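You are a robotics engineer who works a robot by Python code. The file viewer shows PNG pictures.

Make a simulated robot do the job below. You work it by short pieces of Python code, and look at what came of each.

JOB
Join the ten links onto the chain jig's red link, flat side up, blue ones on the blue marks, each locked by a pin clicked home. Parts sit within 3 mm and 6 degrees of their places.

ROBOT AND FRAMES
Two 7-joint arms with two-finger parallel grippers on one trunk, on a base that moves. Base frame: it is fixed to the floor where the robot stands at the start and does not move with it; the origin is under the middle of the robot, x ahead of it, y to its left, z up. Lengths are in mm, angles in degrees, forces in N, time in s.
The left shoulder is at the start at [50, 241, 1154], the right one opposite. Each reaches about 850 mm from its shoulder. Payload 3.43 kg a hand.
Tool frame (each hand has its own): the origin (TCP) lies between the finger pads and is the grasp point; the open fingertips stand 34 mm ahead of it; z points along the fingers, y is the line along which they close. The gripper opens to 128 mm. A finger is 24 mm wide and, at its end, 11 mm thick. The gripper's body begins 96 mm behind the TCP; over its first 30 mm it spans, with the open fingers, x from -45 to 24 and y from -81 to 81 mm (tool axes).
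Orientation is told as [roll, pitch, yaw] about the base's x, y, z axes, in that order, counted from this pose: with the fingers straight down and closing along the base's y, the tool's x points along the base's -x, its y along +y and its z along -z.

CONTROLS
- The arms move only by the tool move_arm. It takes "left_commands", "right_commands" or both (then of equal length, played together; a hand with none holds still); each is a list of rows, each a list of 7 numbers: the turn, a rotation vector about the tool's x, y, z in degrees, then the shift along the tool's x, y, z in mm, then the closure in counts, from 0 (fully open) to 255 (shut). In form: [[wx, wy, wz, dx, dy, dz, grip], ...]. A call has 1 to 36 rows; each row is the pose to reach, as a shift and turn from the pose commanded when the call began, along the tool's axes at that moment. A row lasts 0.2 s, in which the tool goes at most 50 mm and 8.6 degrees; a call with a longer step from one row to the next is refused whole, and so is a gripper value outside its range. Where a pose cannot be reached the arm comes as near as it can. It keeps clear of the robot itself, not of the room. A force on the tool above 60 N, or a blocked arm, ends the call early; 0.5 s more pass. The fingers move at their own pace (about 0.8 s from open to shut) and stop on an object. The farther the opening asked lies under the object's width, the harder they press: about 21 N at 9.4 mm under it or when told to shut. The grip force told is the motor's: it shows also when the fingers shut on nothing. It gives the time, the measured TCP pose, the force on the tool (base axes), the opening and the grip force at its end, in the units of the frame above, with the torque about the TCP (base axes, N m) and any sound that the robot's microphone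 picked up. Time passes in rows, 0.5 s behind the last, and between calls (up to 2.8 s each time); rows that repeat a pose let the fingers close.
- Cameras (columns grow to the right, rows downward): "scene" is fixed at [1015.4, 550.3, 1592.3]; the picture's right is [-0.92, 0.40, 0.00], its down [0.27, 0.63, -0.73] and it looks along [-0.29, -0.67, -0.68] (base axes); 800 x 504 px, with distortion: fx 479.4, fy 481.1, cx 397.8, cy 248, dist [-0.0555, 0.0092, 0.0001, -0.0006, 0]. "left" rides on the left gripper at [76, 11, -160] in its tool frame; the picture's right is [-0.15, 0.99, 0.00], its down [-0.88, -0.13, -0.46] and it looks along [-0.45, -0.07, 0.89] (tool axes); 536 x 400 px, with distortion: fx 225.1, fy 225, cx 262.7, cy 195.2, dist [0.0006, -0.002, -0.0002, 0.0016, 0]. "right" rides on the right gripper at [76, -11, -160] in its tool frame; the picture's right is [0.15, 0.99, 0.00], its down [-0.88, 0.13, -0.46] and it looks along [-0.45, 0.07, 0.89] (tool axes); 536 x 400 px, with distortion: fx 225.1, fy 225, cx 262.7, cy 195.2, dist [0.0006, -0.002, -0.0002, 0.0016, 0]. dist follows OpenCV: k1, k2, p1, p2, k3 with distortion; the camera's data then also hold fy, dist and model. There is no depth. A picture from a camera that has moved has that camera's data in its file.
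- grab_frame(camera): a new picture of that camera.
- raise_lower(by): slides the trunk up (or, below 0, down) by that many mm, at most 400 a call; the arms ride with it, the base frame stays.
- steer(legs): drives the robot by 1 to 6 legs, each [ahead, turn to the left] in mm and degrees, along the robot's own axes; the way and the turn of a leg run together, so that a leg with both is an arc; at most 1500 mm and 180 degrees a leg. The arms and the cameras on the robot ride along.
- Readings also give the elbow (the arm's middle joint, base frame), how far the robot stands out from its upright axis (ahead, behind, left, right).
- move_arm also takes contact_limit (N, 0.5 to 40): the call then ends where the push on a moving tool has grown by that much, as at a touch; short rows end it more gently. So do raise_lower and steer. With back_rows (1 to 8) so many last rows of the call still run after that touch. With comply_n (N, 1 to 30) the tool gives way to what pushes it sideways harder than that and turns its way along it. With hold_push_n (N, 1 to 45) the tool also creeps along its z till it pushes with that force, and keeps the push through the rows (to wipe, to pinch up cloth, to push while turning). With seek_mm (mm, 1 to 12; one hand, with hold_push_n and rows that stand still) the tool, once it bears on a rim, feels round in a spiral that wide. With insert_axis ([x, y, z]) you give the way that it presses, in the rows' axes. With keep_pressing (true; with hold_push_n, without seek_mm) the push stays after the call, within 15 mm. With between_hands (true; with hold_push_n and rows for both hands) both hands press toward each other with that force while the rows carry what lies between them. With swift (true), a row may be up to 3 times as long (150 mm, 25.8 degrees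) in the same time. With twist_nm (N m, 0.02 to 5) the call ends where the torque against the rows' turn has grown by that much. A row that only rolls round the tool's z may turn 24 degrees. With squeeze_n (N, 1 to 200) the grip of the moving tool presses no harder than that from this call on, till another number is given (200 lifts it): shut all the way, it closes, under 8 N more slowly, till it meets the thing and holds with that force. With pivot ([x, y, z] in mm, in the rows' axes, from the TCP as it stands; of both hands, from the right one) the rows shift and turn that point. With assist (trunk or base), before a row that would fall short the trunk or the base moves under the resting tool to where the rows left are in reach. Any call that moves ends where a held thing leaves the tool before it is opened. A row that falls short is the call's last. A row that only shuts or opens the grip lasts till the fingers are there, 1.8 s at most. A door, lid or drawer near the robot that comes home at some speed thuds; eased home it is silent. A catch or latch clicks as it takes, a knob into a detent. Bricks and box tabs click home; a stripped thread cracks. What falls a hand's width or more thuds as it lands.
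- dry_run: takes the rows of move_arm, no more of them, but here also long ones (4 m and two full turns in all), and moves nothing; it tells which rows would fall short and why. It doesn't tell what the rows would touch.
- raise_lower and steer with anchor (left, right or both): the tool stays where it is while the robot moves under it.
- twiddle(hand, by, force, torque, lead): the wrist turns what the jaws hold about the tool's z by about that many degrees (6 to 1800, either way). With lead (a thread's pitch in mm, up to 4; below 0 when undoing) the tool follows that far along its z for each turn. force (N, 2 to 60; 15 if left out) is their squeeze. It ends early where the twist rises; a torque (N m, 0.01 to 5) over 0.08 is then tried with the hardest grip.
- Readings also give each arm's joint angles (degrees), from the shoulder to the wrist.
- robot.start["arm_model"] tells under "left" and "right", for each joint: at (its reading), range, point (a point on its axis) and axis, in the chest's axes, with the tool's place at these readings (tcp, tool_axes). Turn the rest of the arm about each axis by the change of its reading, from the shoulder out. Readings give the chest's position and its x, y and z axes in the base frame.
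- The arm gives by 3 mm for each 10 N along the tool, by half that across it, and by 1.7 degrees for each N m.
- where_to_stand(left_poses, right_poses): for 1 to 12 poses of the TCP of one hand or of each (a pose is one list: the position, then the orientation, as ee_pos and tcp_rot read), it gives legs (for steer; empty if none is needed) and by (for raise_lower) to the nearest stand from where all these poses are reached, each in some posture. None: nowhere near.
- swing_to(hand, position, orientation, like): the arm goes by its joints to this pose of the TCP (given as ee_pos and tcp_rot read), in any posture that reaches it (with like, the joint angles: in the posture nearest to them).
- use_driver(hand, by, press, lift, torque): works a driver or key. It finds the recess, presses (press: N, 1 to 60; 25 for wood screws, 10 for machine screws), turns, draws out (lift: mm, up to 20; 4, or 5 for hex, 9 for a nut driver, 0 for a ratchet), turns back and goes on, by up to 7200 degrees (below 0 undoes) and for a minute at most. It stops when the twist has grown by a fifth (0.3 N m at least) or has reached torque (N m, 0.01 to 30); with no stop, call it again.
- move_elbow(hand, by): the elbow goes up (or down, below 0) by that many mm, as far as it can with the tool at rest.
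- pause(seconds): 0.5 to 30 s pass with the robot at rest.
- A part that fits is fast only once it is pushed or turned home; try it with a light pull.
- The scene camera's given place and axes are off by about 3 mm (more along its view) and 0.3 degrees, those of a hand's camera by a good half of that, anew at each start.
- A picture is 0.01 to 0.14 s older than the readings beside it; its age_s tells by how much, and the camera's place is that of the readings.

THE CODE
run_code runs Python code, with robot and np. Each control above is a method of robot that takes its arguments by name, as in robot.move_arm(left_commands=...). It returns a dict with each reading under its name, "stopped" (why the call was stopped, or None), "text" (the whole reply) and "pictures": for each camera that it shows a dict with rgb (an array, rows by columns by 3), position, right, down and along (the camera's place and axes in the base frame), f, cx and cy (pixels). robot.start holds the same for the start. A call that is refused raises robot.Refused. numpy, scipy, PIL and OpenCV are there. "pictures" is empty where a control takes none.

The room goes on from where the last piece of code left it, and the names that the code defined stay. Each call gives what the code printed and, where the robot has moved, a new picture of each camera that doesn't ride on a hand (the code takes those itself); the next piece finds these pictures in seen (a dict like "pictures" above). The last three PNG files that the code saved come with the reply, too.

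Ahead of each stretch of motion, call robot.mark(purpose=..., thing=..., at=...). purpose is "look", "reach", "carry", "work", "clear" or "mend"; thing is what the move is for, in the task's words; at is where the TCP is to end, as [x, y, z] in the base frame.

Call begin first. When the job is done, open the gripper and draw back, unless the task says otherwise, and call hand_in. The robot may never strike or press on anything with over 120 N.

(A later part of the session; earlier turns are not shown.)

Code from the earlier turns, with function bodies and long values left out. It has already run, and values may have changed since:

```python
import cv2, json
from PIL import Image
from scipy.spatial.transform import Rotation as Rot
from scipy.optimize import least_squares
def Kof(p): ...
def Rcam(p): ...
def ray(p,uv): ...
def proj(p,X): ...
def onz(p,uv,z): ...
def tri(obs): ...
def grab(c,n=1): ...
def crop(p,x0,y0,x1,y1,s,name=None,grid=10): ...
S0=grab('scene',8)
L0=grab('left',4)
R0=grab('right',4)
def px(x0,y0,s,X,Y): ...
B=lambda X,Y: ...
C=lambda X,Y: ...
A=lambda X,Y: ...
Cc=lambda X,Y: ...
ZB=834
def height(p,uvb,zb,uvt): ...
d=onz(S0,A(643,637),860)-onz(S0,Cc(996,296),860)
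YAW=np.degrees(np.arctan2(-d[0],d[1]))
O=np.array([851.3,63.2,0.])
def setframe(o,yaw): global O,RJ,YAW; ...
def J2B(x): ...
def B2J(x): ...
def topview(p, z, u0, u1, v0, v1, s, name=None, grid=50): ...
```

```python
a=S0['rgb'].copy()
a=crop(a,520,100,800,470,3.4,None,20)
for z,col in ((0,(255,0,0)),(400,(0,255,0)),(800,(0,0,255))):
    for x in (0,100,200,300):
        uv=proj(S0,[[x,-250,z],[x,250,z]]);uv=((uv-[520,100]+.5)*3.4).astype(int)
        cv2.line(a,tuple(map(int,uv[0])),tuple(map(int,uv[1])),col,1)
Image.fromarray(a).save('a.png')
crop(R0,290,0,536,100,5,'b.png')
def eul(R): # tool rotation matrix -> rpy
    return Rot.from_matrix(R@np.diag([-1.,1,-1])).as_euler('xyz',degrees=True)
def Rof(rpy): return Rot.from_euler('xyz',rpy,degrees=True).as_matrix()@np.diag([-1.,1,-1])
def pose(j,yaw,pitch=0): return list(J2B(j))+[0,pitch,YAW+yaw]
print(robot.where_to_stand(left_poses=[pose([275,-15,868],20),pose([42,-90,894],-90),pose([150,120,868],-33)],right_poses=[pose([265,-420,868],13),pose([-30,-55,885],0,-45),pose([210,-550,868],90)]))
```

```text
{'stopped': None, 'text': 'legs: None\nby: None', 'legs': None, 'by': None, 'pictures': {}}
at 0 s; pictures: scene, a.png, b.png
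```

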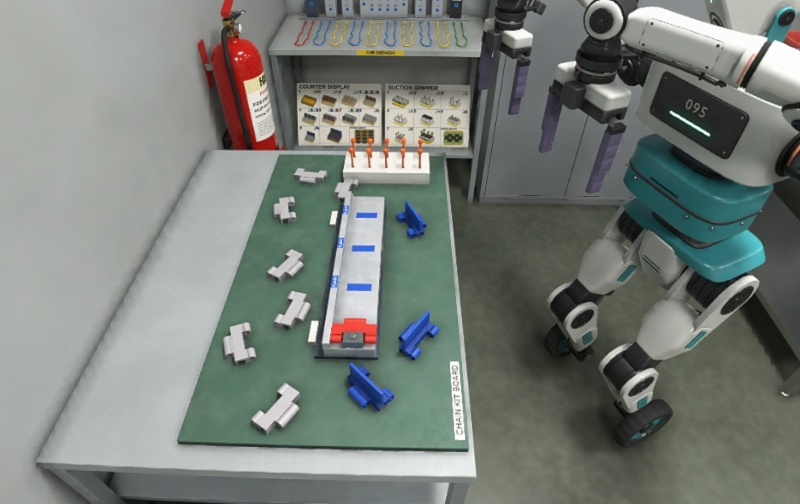

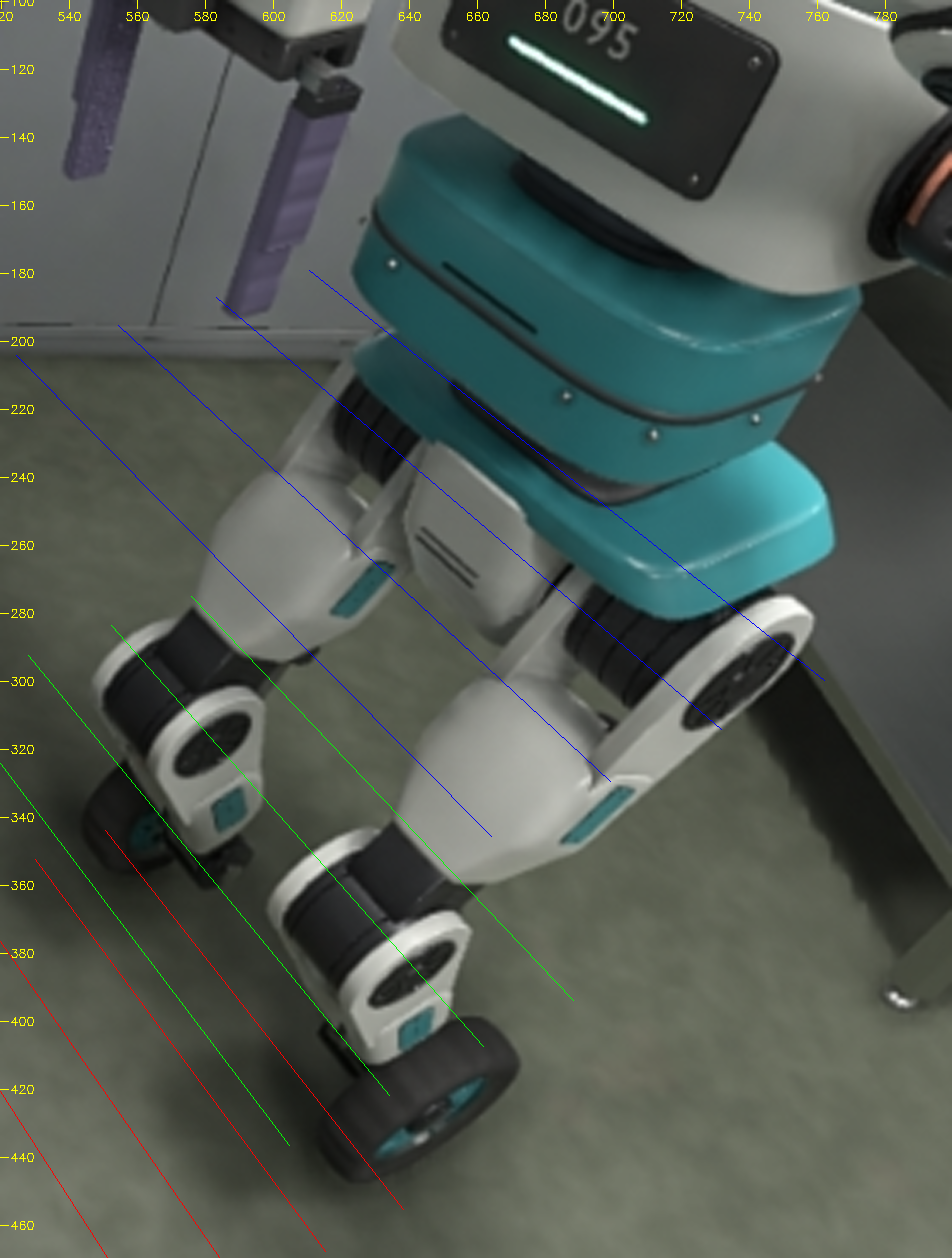

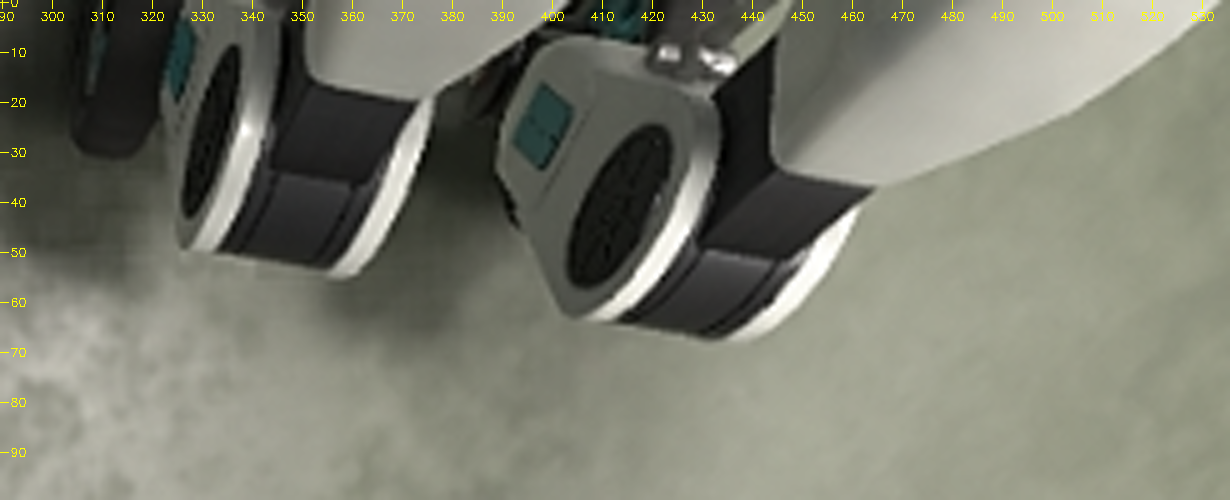

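```python
def sym(uvR,uvL):
    r=least_squares(lambda X:np.r_[proj(S0,[X[0],-X[1],X[2]])[0]-uvR,proj(S0,X)[0]-uvL],[100,150,900]);return r.x,r.fun
A=lambda X,Y:px(520,100,3.4,X,Y)
print('display',sym(A(455,35),A(695,178)))
print('belly screws',sym(A(393,263),A(566,396)))
print('belly top',sym(A(405,140),A(690,345)))
print('knee',sym(A(110,690),A(295,915)), sym(A(160,725),A(290,905)),sym(A(105,680),A(345,945)))
Bq=lambda X,Y:px(290,0,5,X,Y)
print(tri([(S0,A(213,745)),(R0,Bq(620,205))]))
print(tri([(S0,A(140,705)),(R0,Bq(285,255))]),tri([(S0,A(315,925)),(R0,Bq(680,322))]))
print(onz(R0,Bq(285,265),380),onz(R0,Bq(680,333),380))
AM=robot.start['arm_model']
def fk(h,q,full=False):
    m=AM[h];R=np.eye(3);t=np.zeros(3);pts=[]
    for i in range(7):
        a=np.array(m['axis'][i]);a=a/np.linalg.norm(a);p=np.array(m['point'][i])
        pts.append(R@p+t)
        Ri=Rot.from_rotvec(a*np.radians(q[i]-m['at'][i])).as_matrix()
        t=t+R@(p-Ri@p);R=R@Ri
    T=R@np.array(m['tcp'])+t;Rt=R@np.array(m['tool_axes']).T
    return (T,Rt,np.array(pts)) if full else (T,Rt)
for e in (2,10,20,30,60,100,144):
    q=list(AM['left']['at']);q[3]=e;T,Rt,P=fk('left',q,True);print(e,np.linalg.norm(P[5]-P[1]),np.linalg.norm(T-P[5]))
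# table front features seen by left hand camera
print(robot.dry_run(right_commands=[[0,0,0,50*i,-44*i*0.9,10*i,0] for i in range(1,6)])['text'])
```

```text
display (array([ 145.85,   89.99, 1122.12]), array([ 0.05, -0.09, -0.05,  0.08]))
belly screws (array([138.64,  77.09, 954.95]), array([-0.24,  0.32,  0.22, -0.29]))
belly top (array([ 117.62,  119.55, 1021.11]), array([-0.83,  1.23,  0.72, -1.05]))
knee (array([221.82, 124.35, 492.03]), array([-0.59,  0.5 ,  0.53, -0.45])) (array([181.06,  96.59, 448.22]), array([-2.14,  1.84,  1.97, -1.68])) (array([191.91, 154.37, 466.62]), array([ 1.13, -0.97, -0.98,  0.84]))
(array([165.24, -10.03, 531.11]), [array([12.56, -2.48]), array([-12.91,  12.29])])
(array([ 168.59, -129.78,  442.44]), [array([-0.05,  0.  ]), array([ 0.04, -0.04])]) (array([171.57, 120.76, 439.68]), [array([ 2.11, -0.26]), array([-1.92,  1.52])])
[ 165.18 -109.52  380.  ] [164.24 164.25 380.  ]
2 610.5536326101615 236.0001694914645
10 611.1157566557034 236.0001694914646
20 607.6337831868309 236.00016949146456
30 599.5286285228981 236.0001694914646
60 548.2644865899963 236.00016949146462
100 422.7957633453519 236.00016949146456
144 226.74916633030153 236.0001694914646
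right hand would fall short: row 4, 5 (row 4: joint 6, 7 at its end (1 is at the shoulder); short by 22.0 mm and 0.0 degrees; another posture of the arm reaches the last pose; with assist the robot looks for a place from which the rows are in reach)
at 0 s; pictures: scene
```

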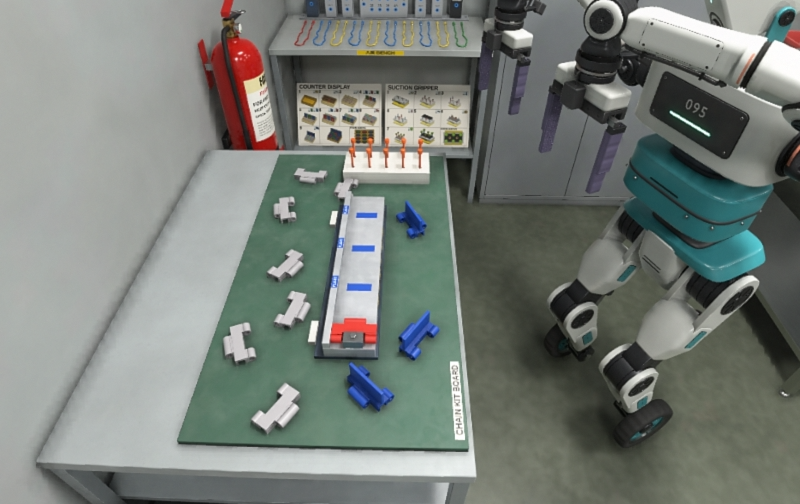

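```python
print('shelf foot',B2J(onz(S0,(471,204),0)),'cabinet',B2J(onz(S0,(482,205),0)),B2J(onz(S0,(600,205),0)))
print('table corner',B2J(onz(S0,(476,476),828)),B2J(onz(S0,(445.3,152.8),828)))
# shelves under the table seen in both hand cameras
for n,l,r in (('s1',(198,253),(410,248)),('s2',(268,233),(440,230)),('s3',(327,215),(457,205))):
    X,e=tri([(L0,np.array(l)/2-.25),(R0,np.array(r)/2-.25)]);print(n,B2J(X),e)
def RJt(az,tilt=0):
    # tool rotation in J: camera(+x) azimuth az; tilt>0 swings fingers toward the camera side
    R0_=Rot.from_euler('z',az,degrees=True).as_matrix()@np.diag([1.,-1,-1])
    return R0_@Rot.from_euler('y',tilt,degrees=True).as_matrix()
def ik(h,T,R,q0,w=0.002,qref=None):
    lo,hi=np.array(AM[h]['range']).T; qref=np.array(q0 if qref is None else qref)
    def f(q):
        t,r=fk(h,q);return np.r_[t-T,Rot.from_matrix(r@R.T).as_rotvec()*300,w*(q-qref)]
    s=least_squares(f,np.clip(q0,lo+1.1,hi-1.1),bounds=(lo+1,hi-1),max_nfev=60)
    return s.x,np.linalg.norm(s.fun[:6])
def iks(h,Tj,Rj,stand,q0):
    c=np.array([stand[0],stand[1],1154.]);Rz=Rot.from_euler('z',stand[2],degrees=True).as_matrix()
    q,e=ik(h,Rz.T@(np.array(Tj)-c),Rz.T@Rj,q0,0.01);el=Rz@fk(h,q,True)[2][3]+c
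    return q,e,el
st=(-440,-250,0)
qr=np.array(AM['right']['at']);ql=np.array(AM['left']['at'])
for v in (-55,-230,-406):
  for u in (-115,-30):
    print('ins',v,u,*iks('right',[u,v,890],RJt(180,-30),st,qr))
for psi in (90,60,30,0):
  for u,v in ((-95,-580),(90,-630)):
    q0=qr.copy();q0[6]=-147+180-psi
    print('pick',psi,u,v,*iks('right',[u,v,935],RJt(psi,60),st,q0))
```

```text
shelf foot [ -413.26 -1540.15     0.  ] cabinet [ -471.84 -1532.52     0.  ] [-1117.6  -1545.67     0.  ]
table corner [-167.55  213.2   828.  ] [-171.87 -718.13  828.  ]
s1 [-154.63 -709.12  565.4 ] [array([0.03, 0.54]), array([ 0.18, -0.54])]
s2 [-159.91 -699.71  367.93] [array([0.03, 0.5 ]), array([ 0.16, -0.5 ])]
s3 [-159.44 -717.8    27.94] [array([-0.08, -0.87]), array([-0.25,  0.86])]
ins -55 -115 [ -65.    146.     68.5   139.56 -113.61   51.79  -70.42] 263.54783847027295 [-144.59 -649.09 1260.37]
ins -55 -30 [ -65.    146.     66.02  131.84 -113.76   48.51  -77.02] 261.21609474825453 [-144.42 -649.36 1259.57]
ins -230 -115 [ -65.    146.     63.46  143.   -116.66   62.37  -66.73] 128.0439846907034 [-144.28 -649.68 1258.75]
ins -230 -30 [ -65.    146.     60.82  133.46 -117.14   57.73  -74.46] 122.67551354560693 [-144.15 -650.03 1257.91]
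ins -406 -115 [ -65.    146.     51.19  143.   -123.1    68.93  -64.24] 39.8918416879501 [-143.92 -651.57 1254.95]
ins -406 -30 [ -65.    143.73   49.59  136.49 -126.95   65.12  -69.85] 0.006297664987628912 [-149.88 -662.27 1251.7 ]
pick 90 -95 -580 [  -8.12   96.51  -16.58   98.63  -22.1    71.6  -109.21] 0.009849849405327786 [-366.84 -799.78 1180.61]
pick 90 90 -630 [ -65.    138.76    0.03   56.08   30.93   87.54 -132.98] 35.87734321736894 [-170.27 -695.45 1234.41]
pick 60 -95 -580 [-35.3   48.93  42.33 119.14 -67.16  73.75 -62.04] 0.0028618011743037556 [-489.78 -733.75  987.62]
pick 60 90 -630 [ -62.13  110.96   30.22   76.89    1.97   53.46 -106.22] 0.01195510711397712 [-275.57 -777.02 1195.  ]
pick 30 -95 -580 [-46.65  33.89  47.36 140.04 -93.81  54.6  -33.16] 0.004495337079579269 [-561.85 -676.27  973.22]
pick 30 90 -630 [ -7.01  69.26   4.78 105.75 -85.61  36.78 -29.08] 0.0026188867170862827 [-383.46 -781.68 1044.26]
pick 0 -95 -580 [ -64.95   49.3    35.08  143.   -163.     25.91   42.86] 61.1782347605494 [-558.27 -733.71 1057.35]
pick 0 90 -630 [  -3.71   59.18   -0.03  123.35 -150.91   51.37   37.21] 0.005707413108378778 [-380.35 -757.42  994.31]
at 0 s; pictures: none, as the robot has not moved
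```

```python
import time
_AX={h:np.array(AM[h]['axis'])/np.linalg.norm(AM[h]['axis'],axis=1)[:,None] for h in AM}
def _rod(a,th):
    K=np.array([[0,-a[2],a[1]],[a[2],0,-a[0]],[-a[1],a[0],0]]);return np.eye(3)+np.sin(th)*K+(1-np.cos(th))*K@K
def fkJ(h,q):
    m=AM[h];R=np.eye(3);t=np.zeros(3);P=np.zeros((7,3));Ax=np.zeros((7,3))
    for i in range(7):
        p=np.array(m['point'][i]);P[i]=R@p+t;Ax[i]=R@_AX[h][i]
        Ri=_rod(_AX[h][i],np.radians(q[i]-m['at'][i]));t=t+R@(p-Ri@p);R=R@Ri
    T=R@np.array(m['tcp'])+t;Rt=R@np.array(m['tool_axes']).T
    Jm=np.vstack([np.cross(Ax,T-P).T,Ax.T*300]);return T,Rt,P,Jm
def ikd(h,T,R,q0,n=60,center=0.0):
    lo,hi=np.array(AM[h]['range']).T;q=np.clip(np.array(q0,float),lo+2,hi-2)
    for it in range(n):
        t,r,P,Jm=fkJ(h,q);e=np.r_[T-t,Rot.from_matrix(R@r.T).as_rotvec()*300]
        if np.linalg.norm(e)<0.05 and (center==0 or it>25):break
        free=np.ones(7,bool)
        for _ in range(3):
            Jf=Jm*free;Ji=Jf.T@np.linalg.inv(Jf@Jf.T+25*np.eye(6));dq=np.degrees(Ji@e)
            if center and it<25:
                x=(q-(lo+hi)/2)/((hi-lo)/2);g=-x**5*center*free;dq=dq+(np.eye(7)-Ji@Jf)@g
            bad=((q+dq<lo+2)&(q<lo+2.5))|((q+dq>hi-2)&(q>hi-2.5))
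            if not (bad&free).any():break
            free&=~bad
        dq*=min(1,20/max(1e-9,np.abs(dq).max()));q=np.clip(q+dq,lo+2,hi-2)
    t,r,P,Jm=fkJ(h,q);e=np.r_[T-t,Rot.from_matrix(R@r.T).as_rotvec()*300]
    return q,np.linalg.norm(e),P
def tochest(Tj,Rj,st):
    c=np.array([st[0],st[1],st[3] if len(st)>3 else 1154.]);Rz=Rot.from_euler('z',st[2],degrees=True).as_matrix();return Rz.T@(np.array(Tj)-c),Rz.T@Rj
rng=np.random.default_rng(0)
def sols(h,Tj,Rj,st,n=14,show=5):
    T,R=tochest(Tj,Rj,st);lo,hi=np.array(AM[h]['range']).T;out=[]
    for i in range(n):
        q,e,P=ikd(h,T,R,rng.uniform(lo,hi),50,30)
        if e<1:
            m=np.minimum(q-lo,hi-q).min()
            if all(np.abs(q-o[1]).max()>25 for o in out): out.append((m,q,P[3]))
    out.sort(key=lambda o:-o[0])
    for o in out[:show]:print('   m%3.0f'%o[0],o[1].round(),'elbow',o[2].round())
    return out
t0=time.time()
for v in (-55,-230,-406):
    print('ins',v);sols('right',[-90,v,890],RJt(180,-30),st,24)
for psi in (90,45,0,-90):
    print('pick',psi);sols('right',[0,-600,935],RJt(psi,60),st,24)
print(time.time()-t0)
```

```text
ins -55
ins -230
   m 21 [  94.    3. -105.  123.   60.  -91.  123.] elbow [ 360. -241.   17.]
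   m 18 [ 116.   -5. -118.  124. -110.   69.  -47.] elbow [ 330. -195.  126.]
ins -406
pick 90
   m 31 [  67.   74.  -79.   74.  -33.   84. -101.] elbow [ 147. -534.  -37.]
   m 27 [ 49.  72. -53.  74. -41.  88. -96.] elbow [ 142. -531.  -65.]
   m 20 [ 58.  73. -66.  74. 144. -86.  82.] elbow [ 145. -533.  -50.]
   m  9 [ -57.  138.  -10.   74. -148.  -84.   37.] elbow [ 252. -450.  109.]
   m  8 [ -58.  120.   16.   74.    5.   78. -125.] elbow [ 197. -506.   69.]
pick 45
   m 30 [ 64.  99. -87. 114. -28.  27. -80.] elbow [  23. -550.   14.]
   m 30 [-12.  44.  30. 114.  93. -72. 134.] elbow [  20. -462. -216.]
   m 30 [   6.  106.  -40.  114.    9.   25. -112.] elbow [  57. -542.   76.]
   m 30 [-20.  52.  29. 114. -80.  62. -47.] elbow [   4. -493. -176.]
   m 20 [  84.  100. -104.  114.  144.  -29.  106.] elbow [  17. -550.   -1.]
pick 0
   m  2 [  3. -11.  35. 142.  24. -87. 150.] elbow [  80. -194. -306.]
   m  2 [ -38.   67.   20.  142.   16.  -50. -122.] elbow [  -5. -530. -101.]
   m  2 [ 115.  -17.  141.  142.  157.   88. -143.] elbow [ 327. -162.  115.]
   m  2 [ -15.   22.   22.  142. -151.   70.    5.] elbow [  -6. -366. -279.]
   m  2 [-26. 122. -18. 142. 162.  51. 133.] elbow [ 136. -507.  135.]
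pick -90
   m  7 [  24.  -16.   -4.  102.  -82. -107. -123.] elbow [ 187. -152. -264.]
   m  6 [ 108.   25. -134.  102.   80. -109.  -19.] elbow [ 327. -359.   78.]
   m  5 [ 108.   25. -133.  102. -100.  110.  160.] elbow [ 326. -361.   75.]
   m  5 [ 24. -18.  -3. 102.  97. 106.  57.] elbow [ 186. -145. -262.]
6.616621255874634
at 0 s; pictures: none, as the robot has not moved
```

```python
def best(h,T,R,seeds,n=5):
    lo,hi=np.array(AM[h]['range']).T;b=(-1,None,None)
    for s in list(seeds)+[rng.uniform(lo,hi) for _ in range(n)]:
        q,e,P=ikd(h,T,R,s,40,30)
        if e<1:
            m=np.minimum(q-lo,hi-q).min()
            if m>b[0]: b=(m,q,P[3])
    return b
t0=time.time()
for az,tilt,zc in ((180,-30,1154),(180,-45,1154),(0,30,1154),(180,-30,1230)):
    print('az',az,'tilt',tilt,zc); seeds=[qr]
    for x in (350,450,550,650):
        row=[]
        for y in (-450,-350,-250,-150,-50,50,150):
            m,q,el=best('right',np.array([x,y,890-zc]),RJt(az,tilt),seeds[-2:],4)
            if q is not None: seeds.append(q)
            row.append('%3.0f'%m)
        print(x,' '.join(row))
print(time.time()-t0)
```

```text
az 180 tilt -30 1154
350  12  -1  -1  -1   9  21   5
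450  28  17  13  16  25  27   9
550  48  39  35  36  34  27   7
650  55  51  45  47  36  17  -1
az 180 tilt -45 1154
350   8  -1  -1  -1   5   9   2
450  21  10   5   9  19  19   8
550  39  30  26  28  29  27   9
650  63  53  50  46  40  22  -1
az 0 tilt 30 1154
350  12  -1  -1  -1   9  20   4
450  28  17  13  16  25  27   9
550  48  39  35  38  42  27   7
650  22  25  41  48  36  17  -1
az 180 tilt -30 1230
350  17   5  -1   4  15  18   7
450  32  22  18  21  27  26  10
550  53  43  40  40  38  26   5
650  60  58  54  47  33  15  -1
21.81118416786194
at 0 s; pictures: none, as the robot has not moved
```

```python
DIM=dict(W=84.,p=39.,r=7.,b=21.,wc=40.,wo=21.,H=14.,fh=30.,ft=4.)
def box(a0,a1,c0,c1,z0,z1): return np.array([[c,a,z] for c in(c0,c1) for a in(a0,a1) for z in(z0,z1)],float)
def cyl(a0,a1,c,z,r,n=20):
    t=np.linspace(0,2*np.pi,n,endpoint=False);return np.array([[c+r*np.cos(x),a,z+r*np.sin(x)] for a in(a0,a1) for x in t])
def linkparts(blue=False,D=None):
    D=D or DIM;W,p,r,b,wc,wo,H=[D[k] for k in('W','p','r','b','wc','wo','H')]
    P=[box(-W/2,W/2,-b/2,b/2,0,H),cyl(-wc/2,wc/2,-p/2,r,r),box(-wc/2,wc/2,-p/2+4,-b/2,2,H)]
    for s in(-1,1): P+=[cyl(s*W/2,s*(W/2-wo),p/2,r,r),box(s*W/2,s*(W/2-wo),b/2,p/2-4,2,H)]
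    if blue: P.append(box(-W/2,W/2,-D['ft']/2,D['ft']/2,H,H+D['fh']))
    return P
def place(P,u,v,z,hd): return P@Rot.from_euler('z',hd,degrees=True).as_matrix().T+[u,v,z]
def sil(p,parts,roi,ss=6):
    x0,y0,x1,y1=roi;m=np.zeros(((y1-y0)*ss,(x1-x0)*ss),np.uint8)
    for P in parts:
        uv=(proj(p,J2B(P))-[x0,y0]+.5)*ss-.5
        cv2.fillConvexPoly(m,cv2.convexHull(np.round(uv*16).astype(np.int32)),255,cv2.LINE_8,4)
    return cv2.resize(m.astype('f4')/255,(x1-x0,y1-y0),interpolation=cv2.INTER_AREA)
def notgreen(rgb,blue=False):
    f=rgb.astype('f4')
    if blue: return np.clip((f[...,2]-f[...,1]+18)/70,0,1)
    g=(f[...,1]-f[...,0])/(f[...,1]+10); return np.clip((0.24-g)/0.24,0,1)
LK=dict(G1=[159,112,-33],G2=[260,-21,-160],G3=[170,-103,-14],G4=[205,-228,-31],G5=[248,-422,-167],G6=[207,-573,-96],G7=[108,-512,168],B1=[8,78,-135],B2=[-75,-35,140],B3=[-72,-370,20])
def fitsil(p,n,x0,D=None,zb=None,mask=None):
    zb=ZB if zb is None else zb
    blue=n[0]=='B';parts=linkparts(blue,D);uv=proj(p,J2B(place(np.vstack(parts),x0[0],x0[1],zb,x0[2])))
    roi=[int(uv[:,0].min())-7,int(uv[:,1].min())-7,int(uv[:,0].max())+8,int(uv[:,1].max())+8]
    m=notgreen(p['rgb'][roi[1]:roi[3],roi[0]:roi[2]],blue);x=np.array(x0,float)
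    for sg in(2,.8):
        f=lambda x:(cv2.GaussianBlur(sil(p,[place(P,x[0],x[1],zb,x[2]) for P in parts],roi),(0,0),sg)-cv2.GaussianBlur(m,(0,0),max(.3,sg-.4))).ravel()
        for it in range(8):
            r=f(x);Jm=np.array([(f(x+d)-f(x-d))/1. for d in np.eye(3)*.5]).T;w=1/np.sqrt(1+(r/.3)**2)
            x=x-np.linalg.lstsq(Jm*w[:,None],r*w,rcond=None)[0]
    return x,float((r**2).sum())
def drawparts(a,p,parts,x0,y0,s,col=(255,0,255)):
    for P in parts:
        uv=(proj(p,J2B(P))-[x0,y0]+.5)*s-.5
        cv2.polylines(a,[cv2.convexHull(np.round(uv*16).astype(np.int32))],True,col,1,cv2.LINE_AA,4)
for n in LK:
    x,e=fitsil(S0,n,LK[n]);print(n,x,round(e,1))
    if n!='G7':LK[n]=list(x)
a=crop(S0,215,160,445,440,4.5,None,0)
for n,x in LK.items(): drawparts(a,S0,[place(P,x[0],x[1],ZB,x[2]) for P in linkparts(n[0]=='B')],215,160,4.5)
Image.fromarray(a).save('a.png')
```

```text
G1 [157.95 111.42 -31.56] 73.7
G2 [ 262.62  -20.9  -159.1 ] 68.3
G3 [ 169.64 -105.53  -13.74] 168.6
G4 [ 205.07 -230.28  -27.9 ] 22.9
G5 [ 251.08 -428.42 -167.03] 11.9
G6 [ 209.55 -575.84 -101.78] 11.5
G7 [ 104.34 -518.14  168.82] 432.4
B1 [  11.61   70.2  -134.64] 60.1
B2 [-76.03 -43.6  144.67] 36.7
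B3 [ -72.78 -382.07   24.08] 21.5
at 0 s; pictures: a.png
```

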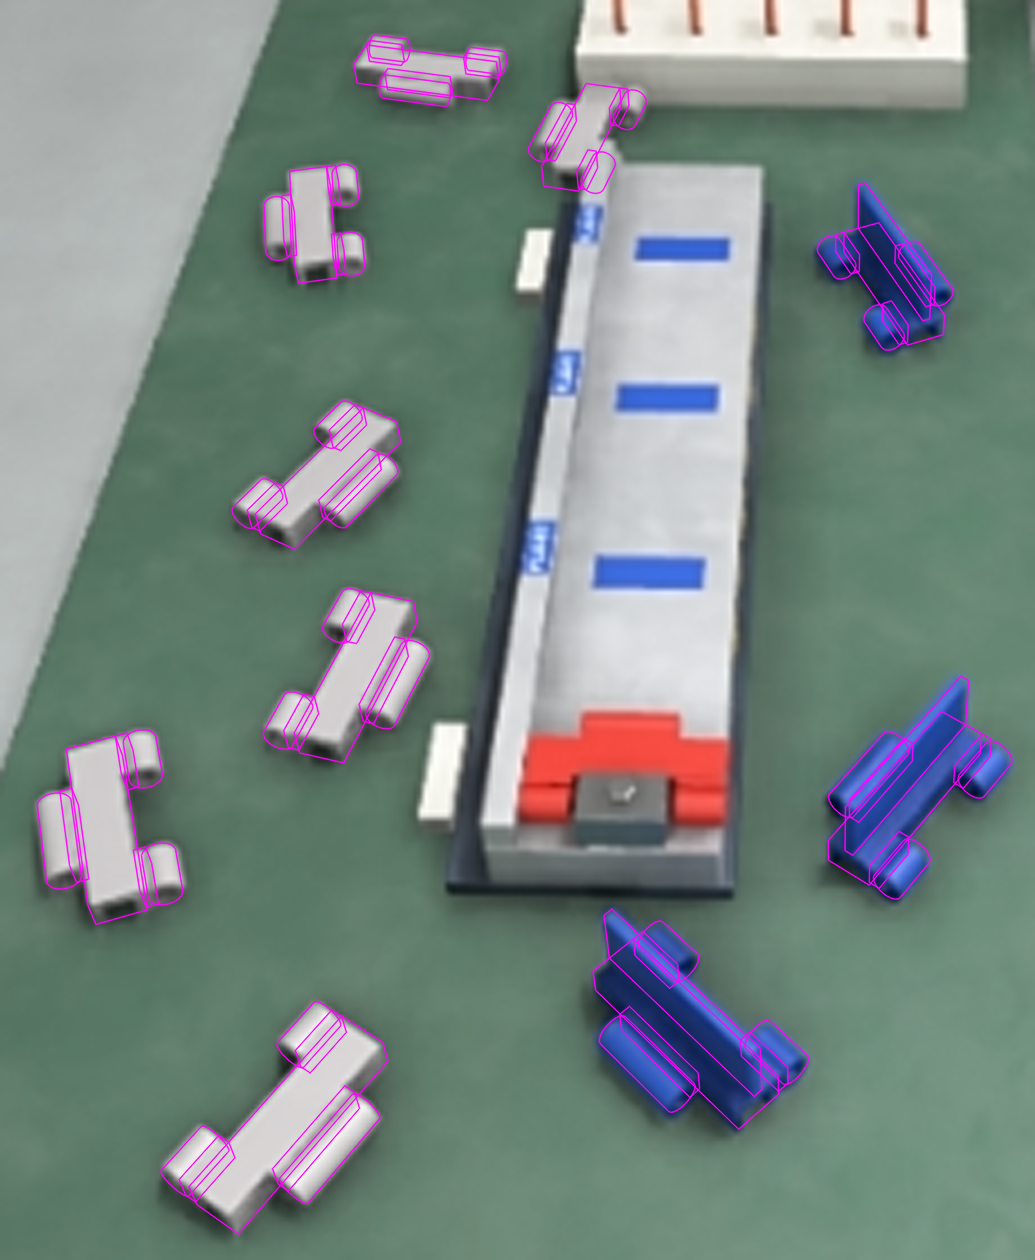

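```python
LK['G7']=[107,-517,168]
def pickpose(x,flip,lean=0,z=None):
    # lean>0: fingers swing toward the link's heading
    hd=x[2];dv=np.array([np.cos(np.radians(hd)),np.sin(np.radians(hd)),0])
    R=RJt(hd+180*flip,-lean if flip else lean)
    tip=np.array([x[0],x[1],ZB+2+12*abs(np.sin(np.radians(lean)))])-24.5*dv
    return tip-34*R[:,2],R
plan=[('G1','left',0,0),('G3','left',0,0),('B1','left',1,0),('G2','left',1,-12),('G4','left',0,0),('B2','left',1,0),('G5','right',1,-12),('G7','right',1,0),('B3','right',0,0),('G6','right',0,0)]
for st in ((-400,-250,0),(-420,-280,0),(-400,-300,0,1200)):
    print(st)
    for k,(n,h,fl,ln) in enumerate(plan,1):
        T,R=tochest(*pickpose(LK[n],fl,ln),st);m,q,el=best(h,T,R,[],6)
        Tj,Rj=pickpose([42,-35-39*k,90],fl,ln);T2,R2=tochest(Tj+[0,0,26],Rj,st);m2,q2,el2=best(h,T2,R2,[] if q is None else [q],4)
        sh=np.array([50,241 if h=='left' else -241,0])
        print(n,h,'d%.0f'%np.linalg.norm(T-236*R[:,2]-sh),round(m),None if q is None else q.round(),round(m2),None if q2 is None else q2.round())
```

```text
(-400, -250, 0)
G1 left d507 7 [  56.   43.  -40.   75.   59. -106.  165.] -1 None
G3 left d506 -1 None -1 None
B1 left d394 32 [ 86.  67. -93. 107.  86. -83. -94.] 8 [ 88.  25. -91.  99.  88. -88. 164.]
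G2 left d586 37 [  84.   18.  -88.   41. -102.   78.   45.] 43 [ 94.  28. -99. 101. -84.  71. -18.]
G4 left d575 10 [  85.    2.  -89.   47.   86.  -87. -162.] 31 [ 92.  11. -96.  89.  92. -84. -12.]
B2 left d302 16 [  87.   53.  -97.  128.   83.  -84. -139.] 4 [ 82.   4. -85.  83.  82. -94. 168.]
G5 right d575 3 [103. -20. 144.  47.  49.  56. -26.] -1 None
G7 right d484 34 [  91.   44. -100.   83.  -88.   81.   51.] 30 [ 91.  33. -95. 103.  90. -85. -20.]
B3 right d278 11 [  89.   43. -100.  133.  -98.   83.   67.] 32 [ 94.  40. -99. 106. -89.  83. -24.]
G6 right d570 29 [ 85.  31. -89.  50.  88. -86. -59.] 21 [ 89.  46. -93. 107.  88. -87. 151.]
(-420, -280, 0)
G1 left d535 32 [ 88.  50. -95.  65. -88.  83. -16.] 22 [ 94.  41. -99. 102. -88.  83. 150.]
G3 left d522 21 [  86.   28.  -93.   70.   88.  -85. -151.] 30 [ 91.  35. -95. 100.  90. -85. -26.]
B1 left d421 27 [  75.   66.  -79.  100.   83.  -88. -101.] 14 [ 91.  29. -95.  97.  90. -85. 158.]
G2 left d605 21 [  82.   12.  -74.   23.   67.  -78. -148.] -1 None
G4 left d584 25 [ 88.   2. -97.  42. -86.  83.  11.] 10 [  99.   14. -106.   88.  -80.   77.  162.]
B2 left d318 19 [ 87.  57. -96. 125. -97.  84.  33.] 31 [  95.    8. -100.   83.  -84.   81.  -16.]
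G5 right d599 29 [ 85.   7. -92.  31. -93.  73.  11.] 9 [ 103.    8. -111.   84.  -79.   84.  163.]
G7 right d503 33 [ 90.  37. -98.  77. -88.  82.  51.] 32 [ 93.  27. -98.  96.  92. -83. -21.]
B3 right d307 17 [  92.   36. -102.  127.  -96.   80.   67.] 33 [  95.   33. -100.   99.  -87.   82.  -24.]
G6 right d587 28 [ 84.  22. -87.  40. -94.  87. 119.] 20 [ 90.  39. -94. 101.  89. -86. 152.]
(-400, -300, 0, 1200)
G1 left d529 36 [ 79.  54. -90.  68. -93.  79. -17.] 27 [ 75.  46. -84. 106.  79. -88. -30.]
G3 left d506 35 [ 82.  32. -94.  76. -95.  80.  30.] 32 [ 84.  40. -94. 104.  83. -83. -25.]
B1 left d417 36 [  72.   70.  -85.  102.   82.  -79. -103.] -1 None
G2 left d592 30 [  78.   20.  -83.   36.   74.  -73. -142.] -1 None
G4 left d565 32 [ 83.   9. -96.  52. -92.  80.  16.] 9 [  72.   19.  -79.   95. -107.   95.  163.]
B2 left d309 9 [-57. 138.  29. 127. -91.  47.  37.] 35 [  93.   12. -106.   89.  -87.   75.  -13.]
G5 right d588 32 [ 81.   9. -93.  39. -96.  69.  19.] 26 [  90.    7. -103.   84.   88.  -89.  -12.]
G7 right d490 37 [  84.   37.  -98.   81.   87.  -78. -124.] 34 [ 86.  24. -98.  97.  85. -81. -16.]
B3 right d310 17 [  83.   32. -103.  127.   75.  -81. -107.] -1 None
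G6 right d572 27 [ 73.  24. -71.  49.  71. -88. -56.] 17 [ 74.  37. -83. 104.  77. -91. 155.]
at 0 s; pictures: none, as the robot has not moved
```

```python
def arcs(x,legs):
    x=np.array(x,float)
    for L,t in legs:
        th=np.radians(t);ch=L*np.sinc(th/2/np.pi);a=np.radians(x[2])+th/2;x=x+[ch*np.cos(a),ch*np.sin(a),t]
    return x
s0=np.r_[B2J([0.1,1.3,0])[:2],0.1-YAW];goal=np.array([-412,-175,0])
r=least_squares(lambda y:arcs(s0,[(y[0],y[1]),(y[0],y[2])])-goal,[200,20,-45]);y=r.x;print(y,r.fun)
legs=[[float(y[0]),float(y[1])],[float(y[0]),float(y[2])]]
tl=J2B([goal[0]+440,goal[1],1134])
robot.mark(purpose='reach',thing='links and chain jig',at=[float(v) for v in tl])
last=robot.steer(legs=legs);print(last['text'])
print(B2J([*last['robot x, y, heading'][:2],0]),last['robot x, y, heading'][2]-YAW)
L1=grab('left',4);R1=grab('right',4)
crop(L1,0,0,536,300,2.4,'a.png',50);crop(R1,0,0,536,300,2.4,'b.png',50)
```

```text
[211.59  31.72 -56.  ] [0. 0. 0.]
clock: 8.3
left_ee_pos: [794.3, -24.1, 1134.2]
left_tcp_rot: [-0.1, 0.0, -13.8]
left_wrist_force: [-0.2, 0.2, 0.2]
left_moment: [0.02, 0.01, -0.02]
left_gripper_width: 127.8
left_grasp_force: 0.0
left_joint angles: [127.3, 7.7, -102.1, 75.2, -52.9, 93.9, -115.1]
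left_elbow: [719.7, 265.9, 1337.4]
right_ee_pos: [628.1, -351.9, 1089.0]
right_tcp_rot: [0.0, -0.1, -14.1]
right_wrist_force: [-0.2, -0.7, 0.6]
right_moment: [0.0, -0.02, 0.03]
right_gripper_width: 128.0
right_grasp_force: 0.0
right_joint angles: [-11.6, 119.1, 28.4, 112.1, -58.2, 91.8, -147.0]
right_elbow: [341.2, -434.3, 1307.5]
trunk travel left (down, up): [-325.0, 76.0]
robot x, y, heading: [367.6, 82.8, -14.2]
stands out: [486.0, 280.0, 328.0, 581.0]
chest position: [364.5, 83.5, 1153.8]
chest axes: [[0.9703, -0.2419, 0.0], [0.2419, 0.9703, 0.0], [0.0, 0.0, 1.0]]
stops so far: 1
stopped in leg 2: the robot was blocked (the scanner: something stands in the base's way); the commanded pose is now the measured one
[-449.3  -180.23    0.  ] 9.978288365011139
at 8 s; pictures: scene, a.png, b.png
```

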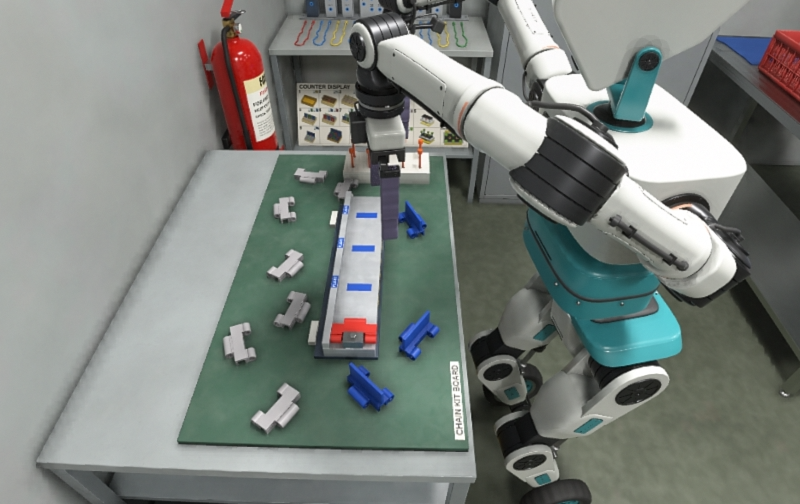

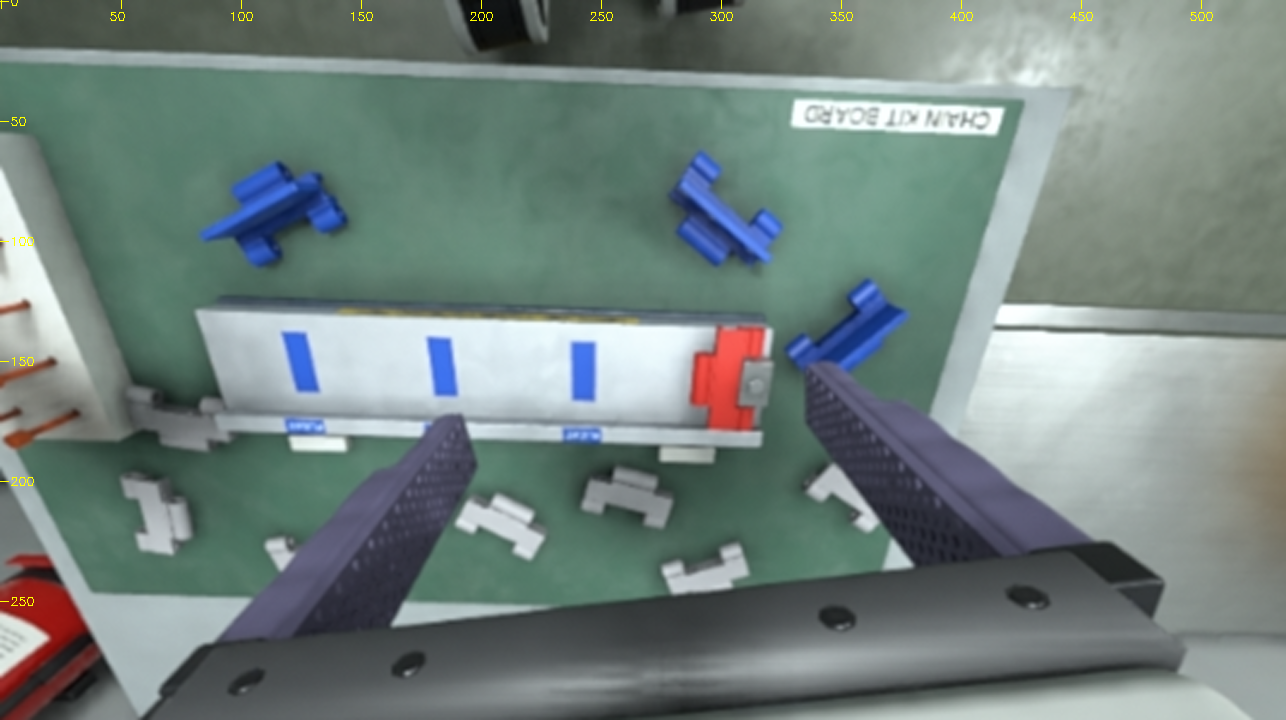

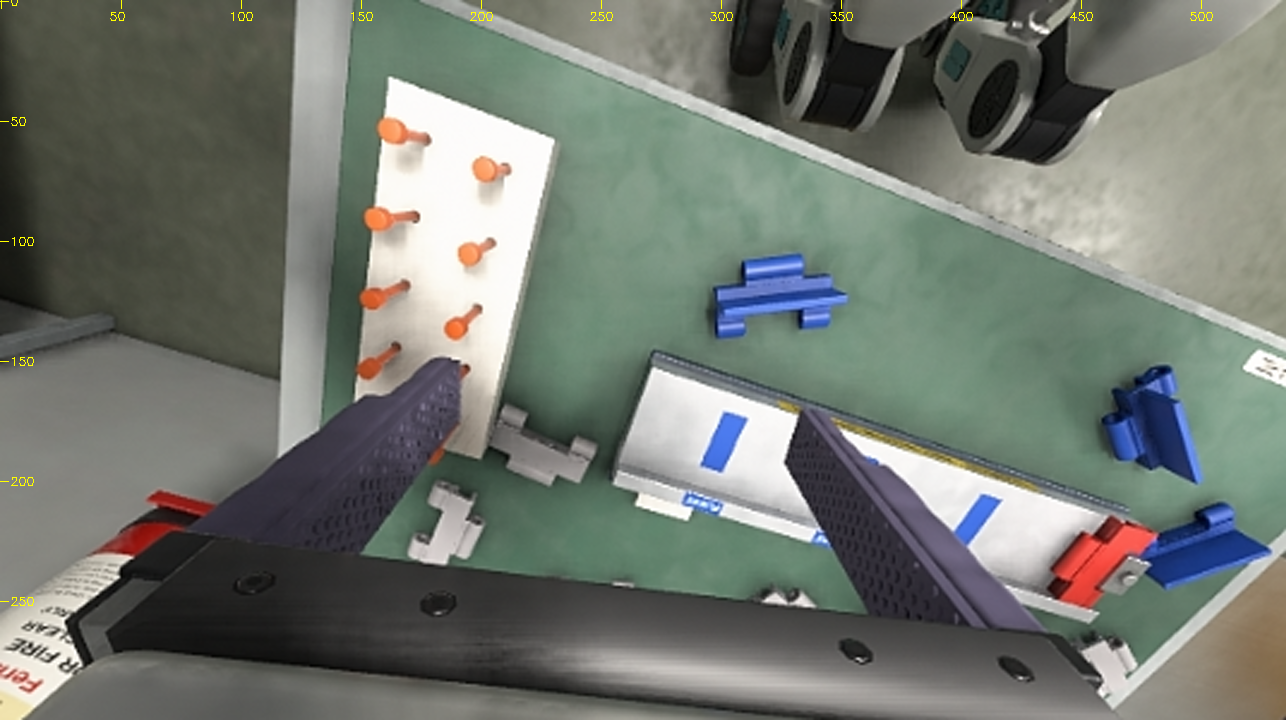

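```python
def rpyJ(Rj): return [float(x) for x in eul(RJ@Rj)]
def poseJ(Tj,Rj): return [float(x) for x in J2B(Tj)]+rpyJ(Rj)
def stand():
    c=B2J(last['chest position']);ax=np.array(last['chest axes'][0]);return (c[0],c[1],np.degrees(np.arctan2(ax[1],ax[0]))-YAW,c[2])
print(stand())
for L,Rr in (([poseJ(*pickpose(LK['G2'],1,0))],None),([poseJ(*pickpose(LK['G2'],1,-12))],[poseJ(*pickpose(LK['G5'],1,-12))]),([poseJ(*pickpose(LK['G2'],1,-25))],[poseJ(*pickpose(LK['G5'],1,-25))])):
    kw=dict(left_poses=L); 
    if Rr: kw['right_poses']=Rr
    w=robot.where_to_stand(**kw);print(w['text'])
    if w['legs']: print(arcs(stand()[:3],w['legs']))
for n in LK:
    for nm,p in (('L',L1),('R',R1)):
        if (n,nm) in (('G3','L'),('G4','L'),('G6','L'),('G6','R'),('G7','R'),('B2','L'),('B2','R'),('B3','L'),('B3','R')):
            x,e=fitsil(p,n,LK[n]);print(n,nm,x,x-LK[n],round(e,1))
a=crop(L1,70,110,340,250,5,'a.png');b=crop(R1,240,130,490,270,5,'b.png')
```

```text
(np.float64(-452.41007878480997), np.float64(-180.86307144887812), np.float64(10.179564865693829), np.float64(1153.7999999999997))
legs: [[0.0, -90.0], [-150.0, 0.0]]
by: 0.0
[-478.92  -33.22  -79.82]
legs: None
by: None
legs: None
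by: None
G3 L [ 165.91 -100.54  -13.98] [-3.73  4.99 -0.24] 53.3
G4 L [ 201.17 -224.04  -28.39] [-3.9   6.24 -0.49] 254.6
G6 L [ 204.72 -564.71  -99.42] [-4.83 11.13  2.37] 23.7
G6 R [ 201.2  -567.01  -99.02] [-8.35  8.83  2.76] 843.9
G7 R [  98.45 -508.77  171.57] [-8.55  8.23  3.57] 608.8
B2 L [-78.61 -38.71 144.42] [-2.57  4.89 -0.26] 58.2
B2 R [-80.47 -45.13 145.21] [-4.44 -1.53  0.54] 50.5
B3 L [ -74.77 -374.94   24.61] [-1.99  7.13  0.53] 55.8
B3 R [ -76.1  -377.14   24.67] [-3.31  4.93  0.59] 20.4
at 8 s; pictures: scene, a.png, b.png
```

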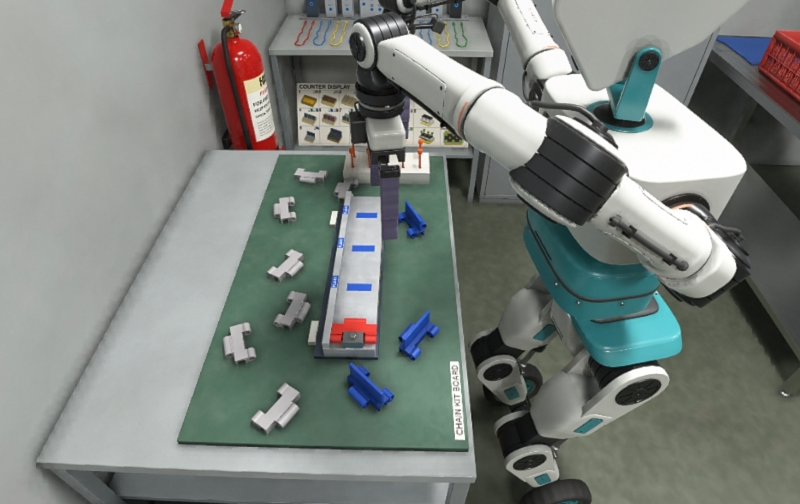

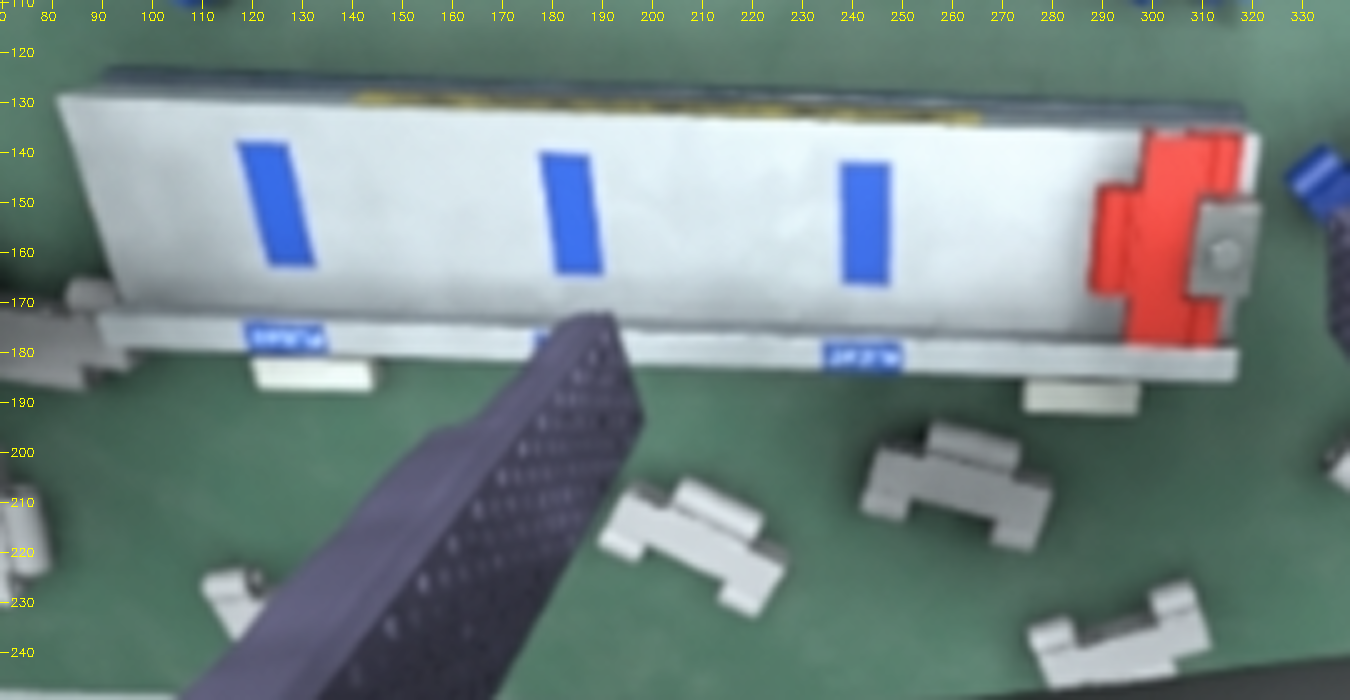

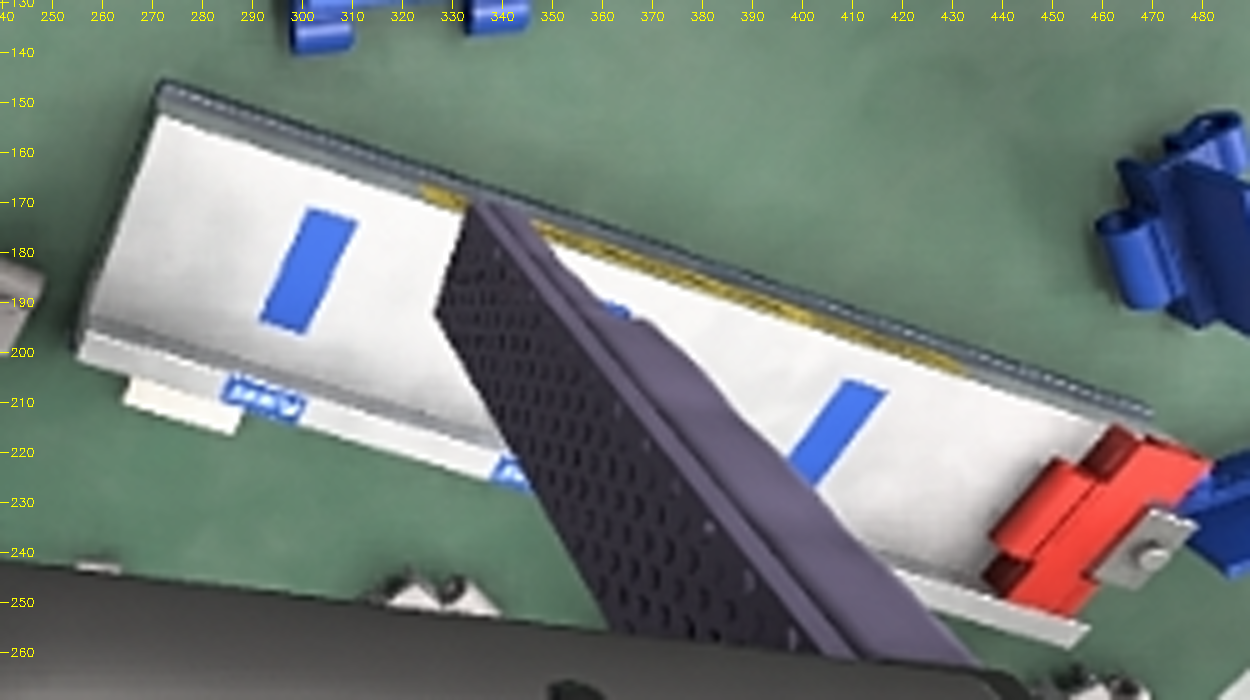

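```python
def toolpose(h,r=None):
    r=r or last; return np.array(r[h+'_ee_pos'],float),Rof(r[h+'_tcp_rot'])
for h,p,r in (('left',L0,robot.start),('left',L1,last),('right',R0,robot.start),('right',R1,last)):
    T,R=toolpose(h,r);print(h,R.T@(p['position']-T),np.round(R.T@p['along'],4).tolist(),np.round(R.T@p['right'],4).tolist())
    t,rr=fk(h,r[h+' joint angles'.replace(' j','_j')]);Rc=np.array(r['chest axes']).T
    print('  fk diff',Rc@t+r['chest position']-T)
g=robot.grab_frame(camera='right');print(g.keys());print(g['text'])
print({k:v for k,v in g['pictures']['right'].items() if k!='rgb'})
import os;print(os.listdir('.'))
```

```text
left [  75.88    9.83 -159.4 ] [-0.4518, -0.0671, 0.8896] [-0.1462, 0.9892, 0.0004]
  fk diff [ 0.29 -1.47  1.19]
left [  77.74   11.   -159.72] [-0.4516, -0.0675, 0.8896] [-0.1484, 0.9889, -0.0003]
  fk diff [-1.91  0.96  0.72]
right [  75.98  -11.43 -159.4 ] [-0.4512, 0.0685, 0.8898] [0.147, 0.9891, -0.0016]
  fk diff [ 0.72 -0.37  0.75]
right [  77.22  -12.46 -160.64] [-0.4499, 0.0662, 0.8906] [0.1462, 0.9892, 0.0003]
  fk diff [-0.51 -0.04  1.82]
dict_keys(['stopped', 'text', 'taken', 'pictures'])
taken
{'position': array([ 549.9, -345.1, 1249.5]), 'right': array([ 0.1 ,  0.99, -0.  ]), 'down': array([ 0.89, -0.09,  0.46]), 'along': array([ 0.45, -0.05, -0.89]), 'f': 225.1, 'cx': 262.7, 'cy': 195.2, 'fy': 225.0, 'dist': array([ 0., -0., -0.,  0.,  0.]), 'model': 'radial', 'age_s': 0.05}
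['now.json', '.link', '.new', 'a.png', '.mark', 'c.png', 's.png', '.shown', 'printed.txt', 'left.png', 'pics', 'b.png', 'right.png']
at 8 s; pictures: none, as the robot has not moved
```

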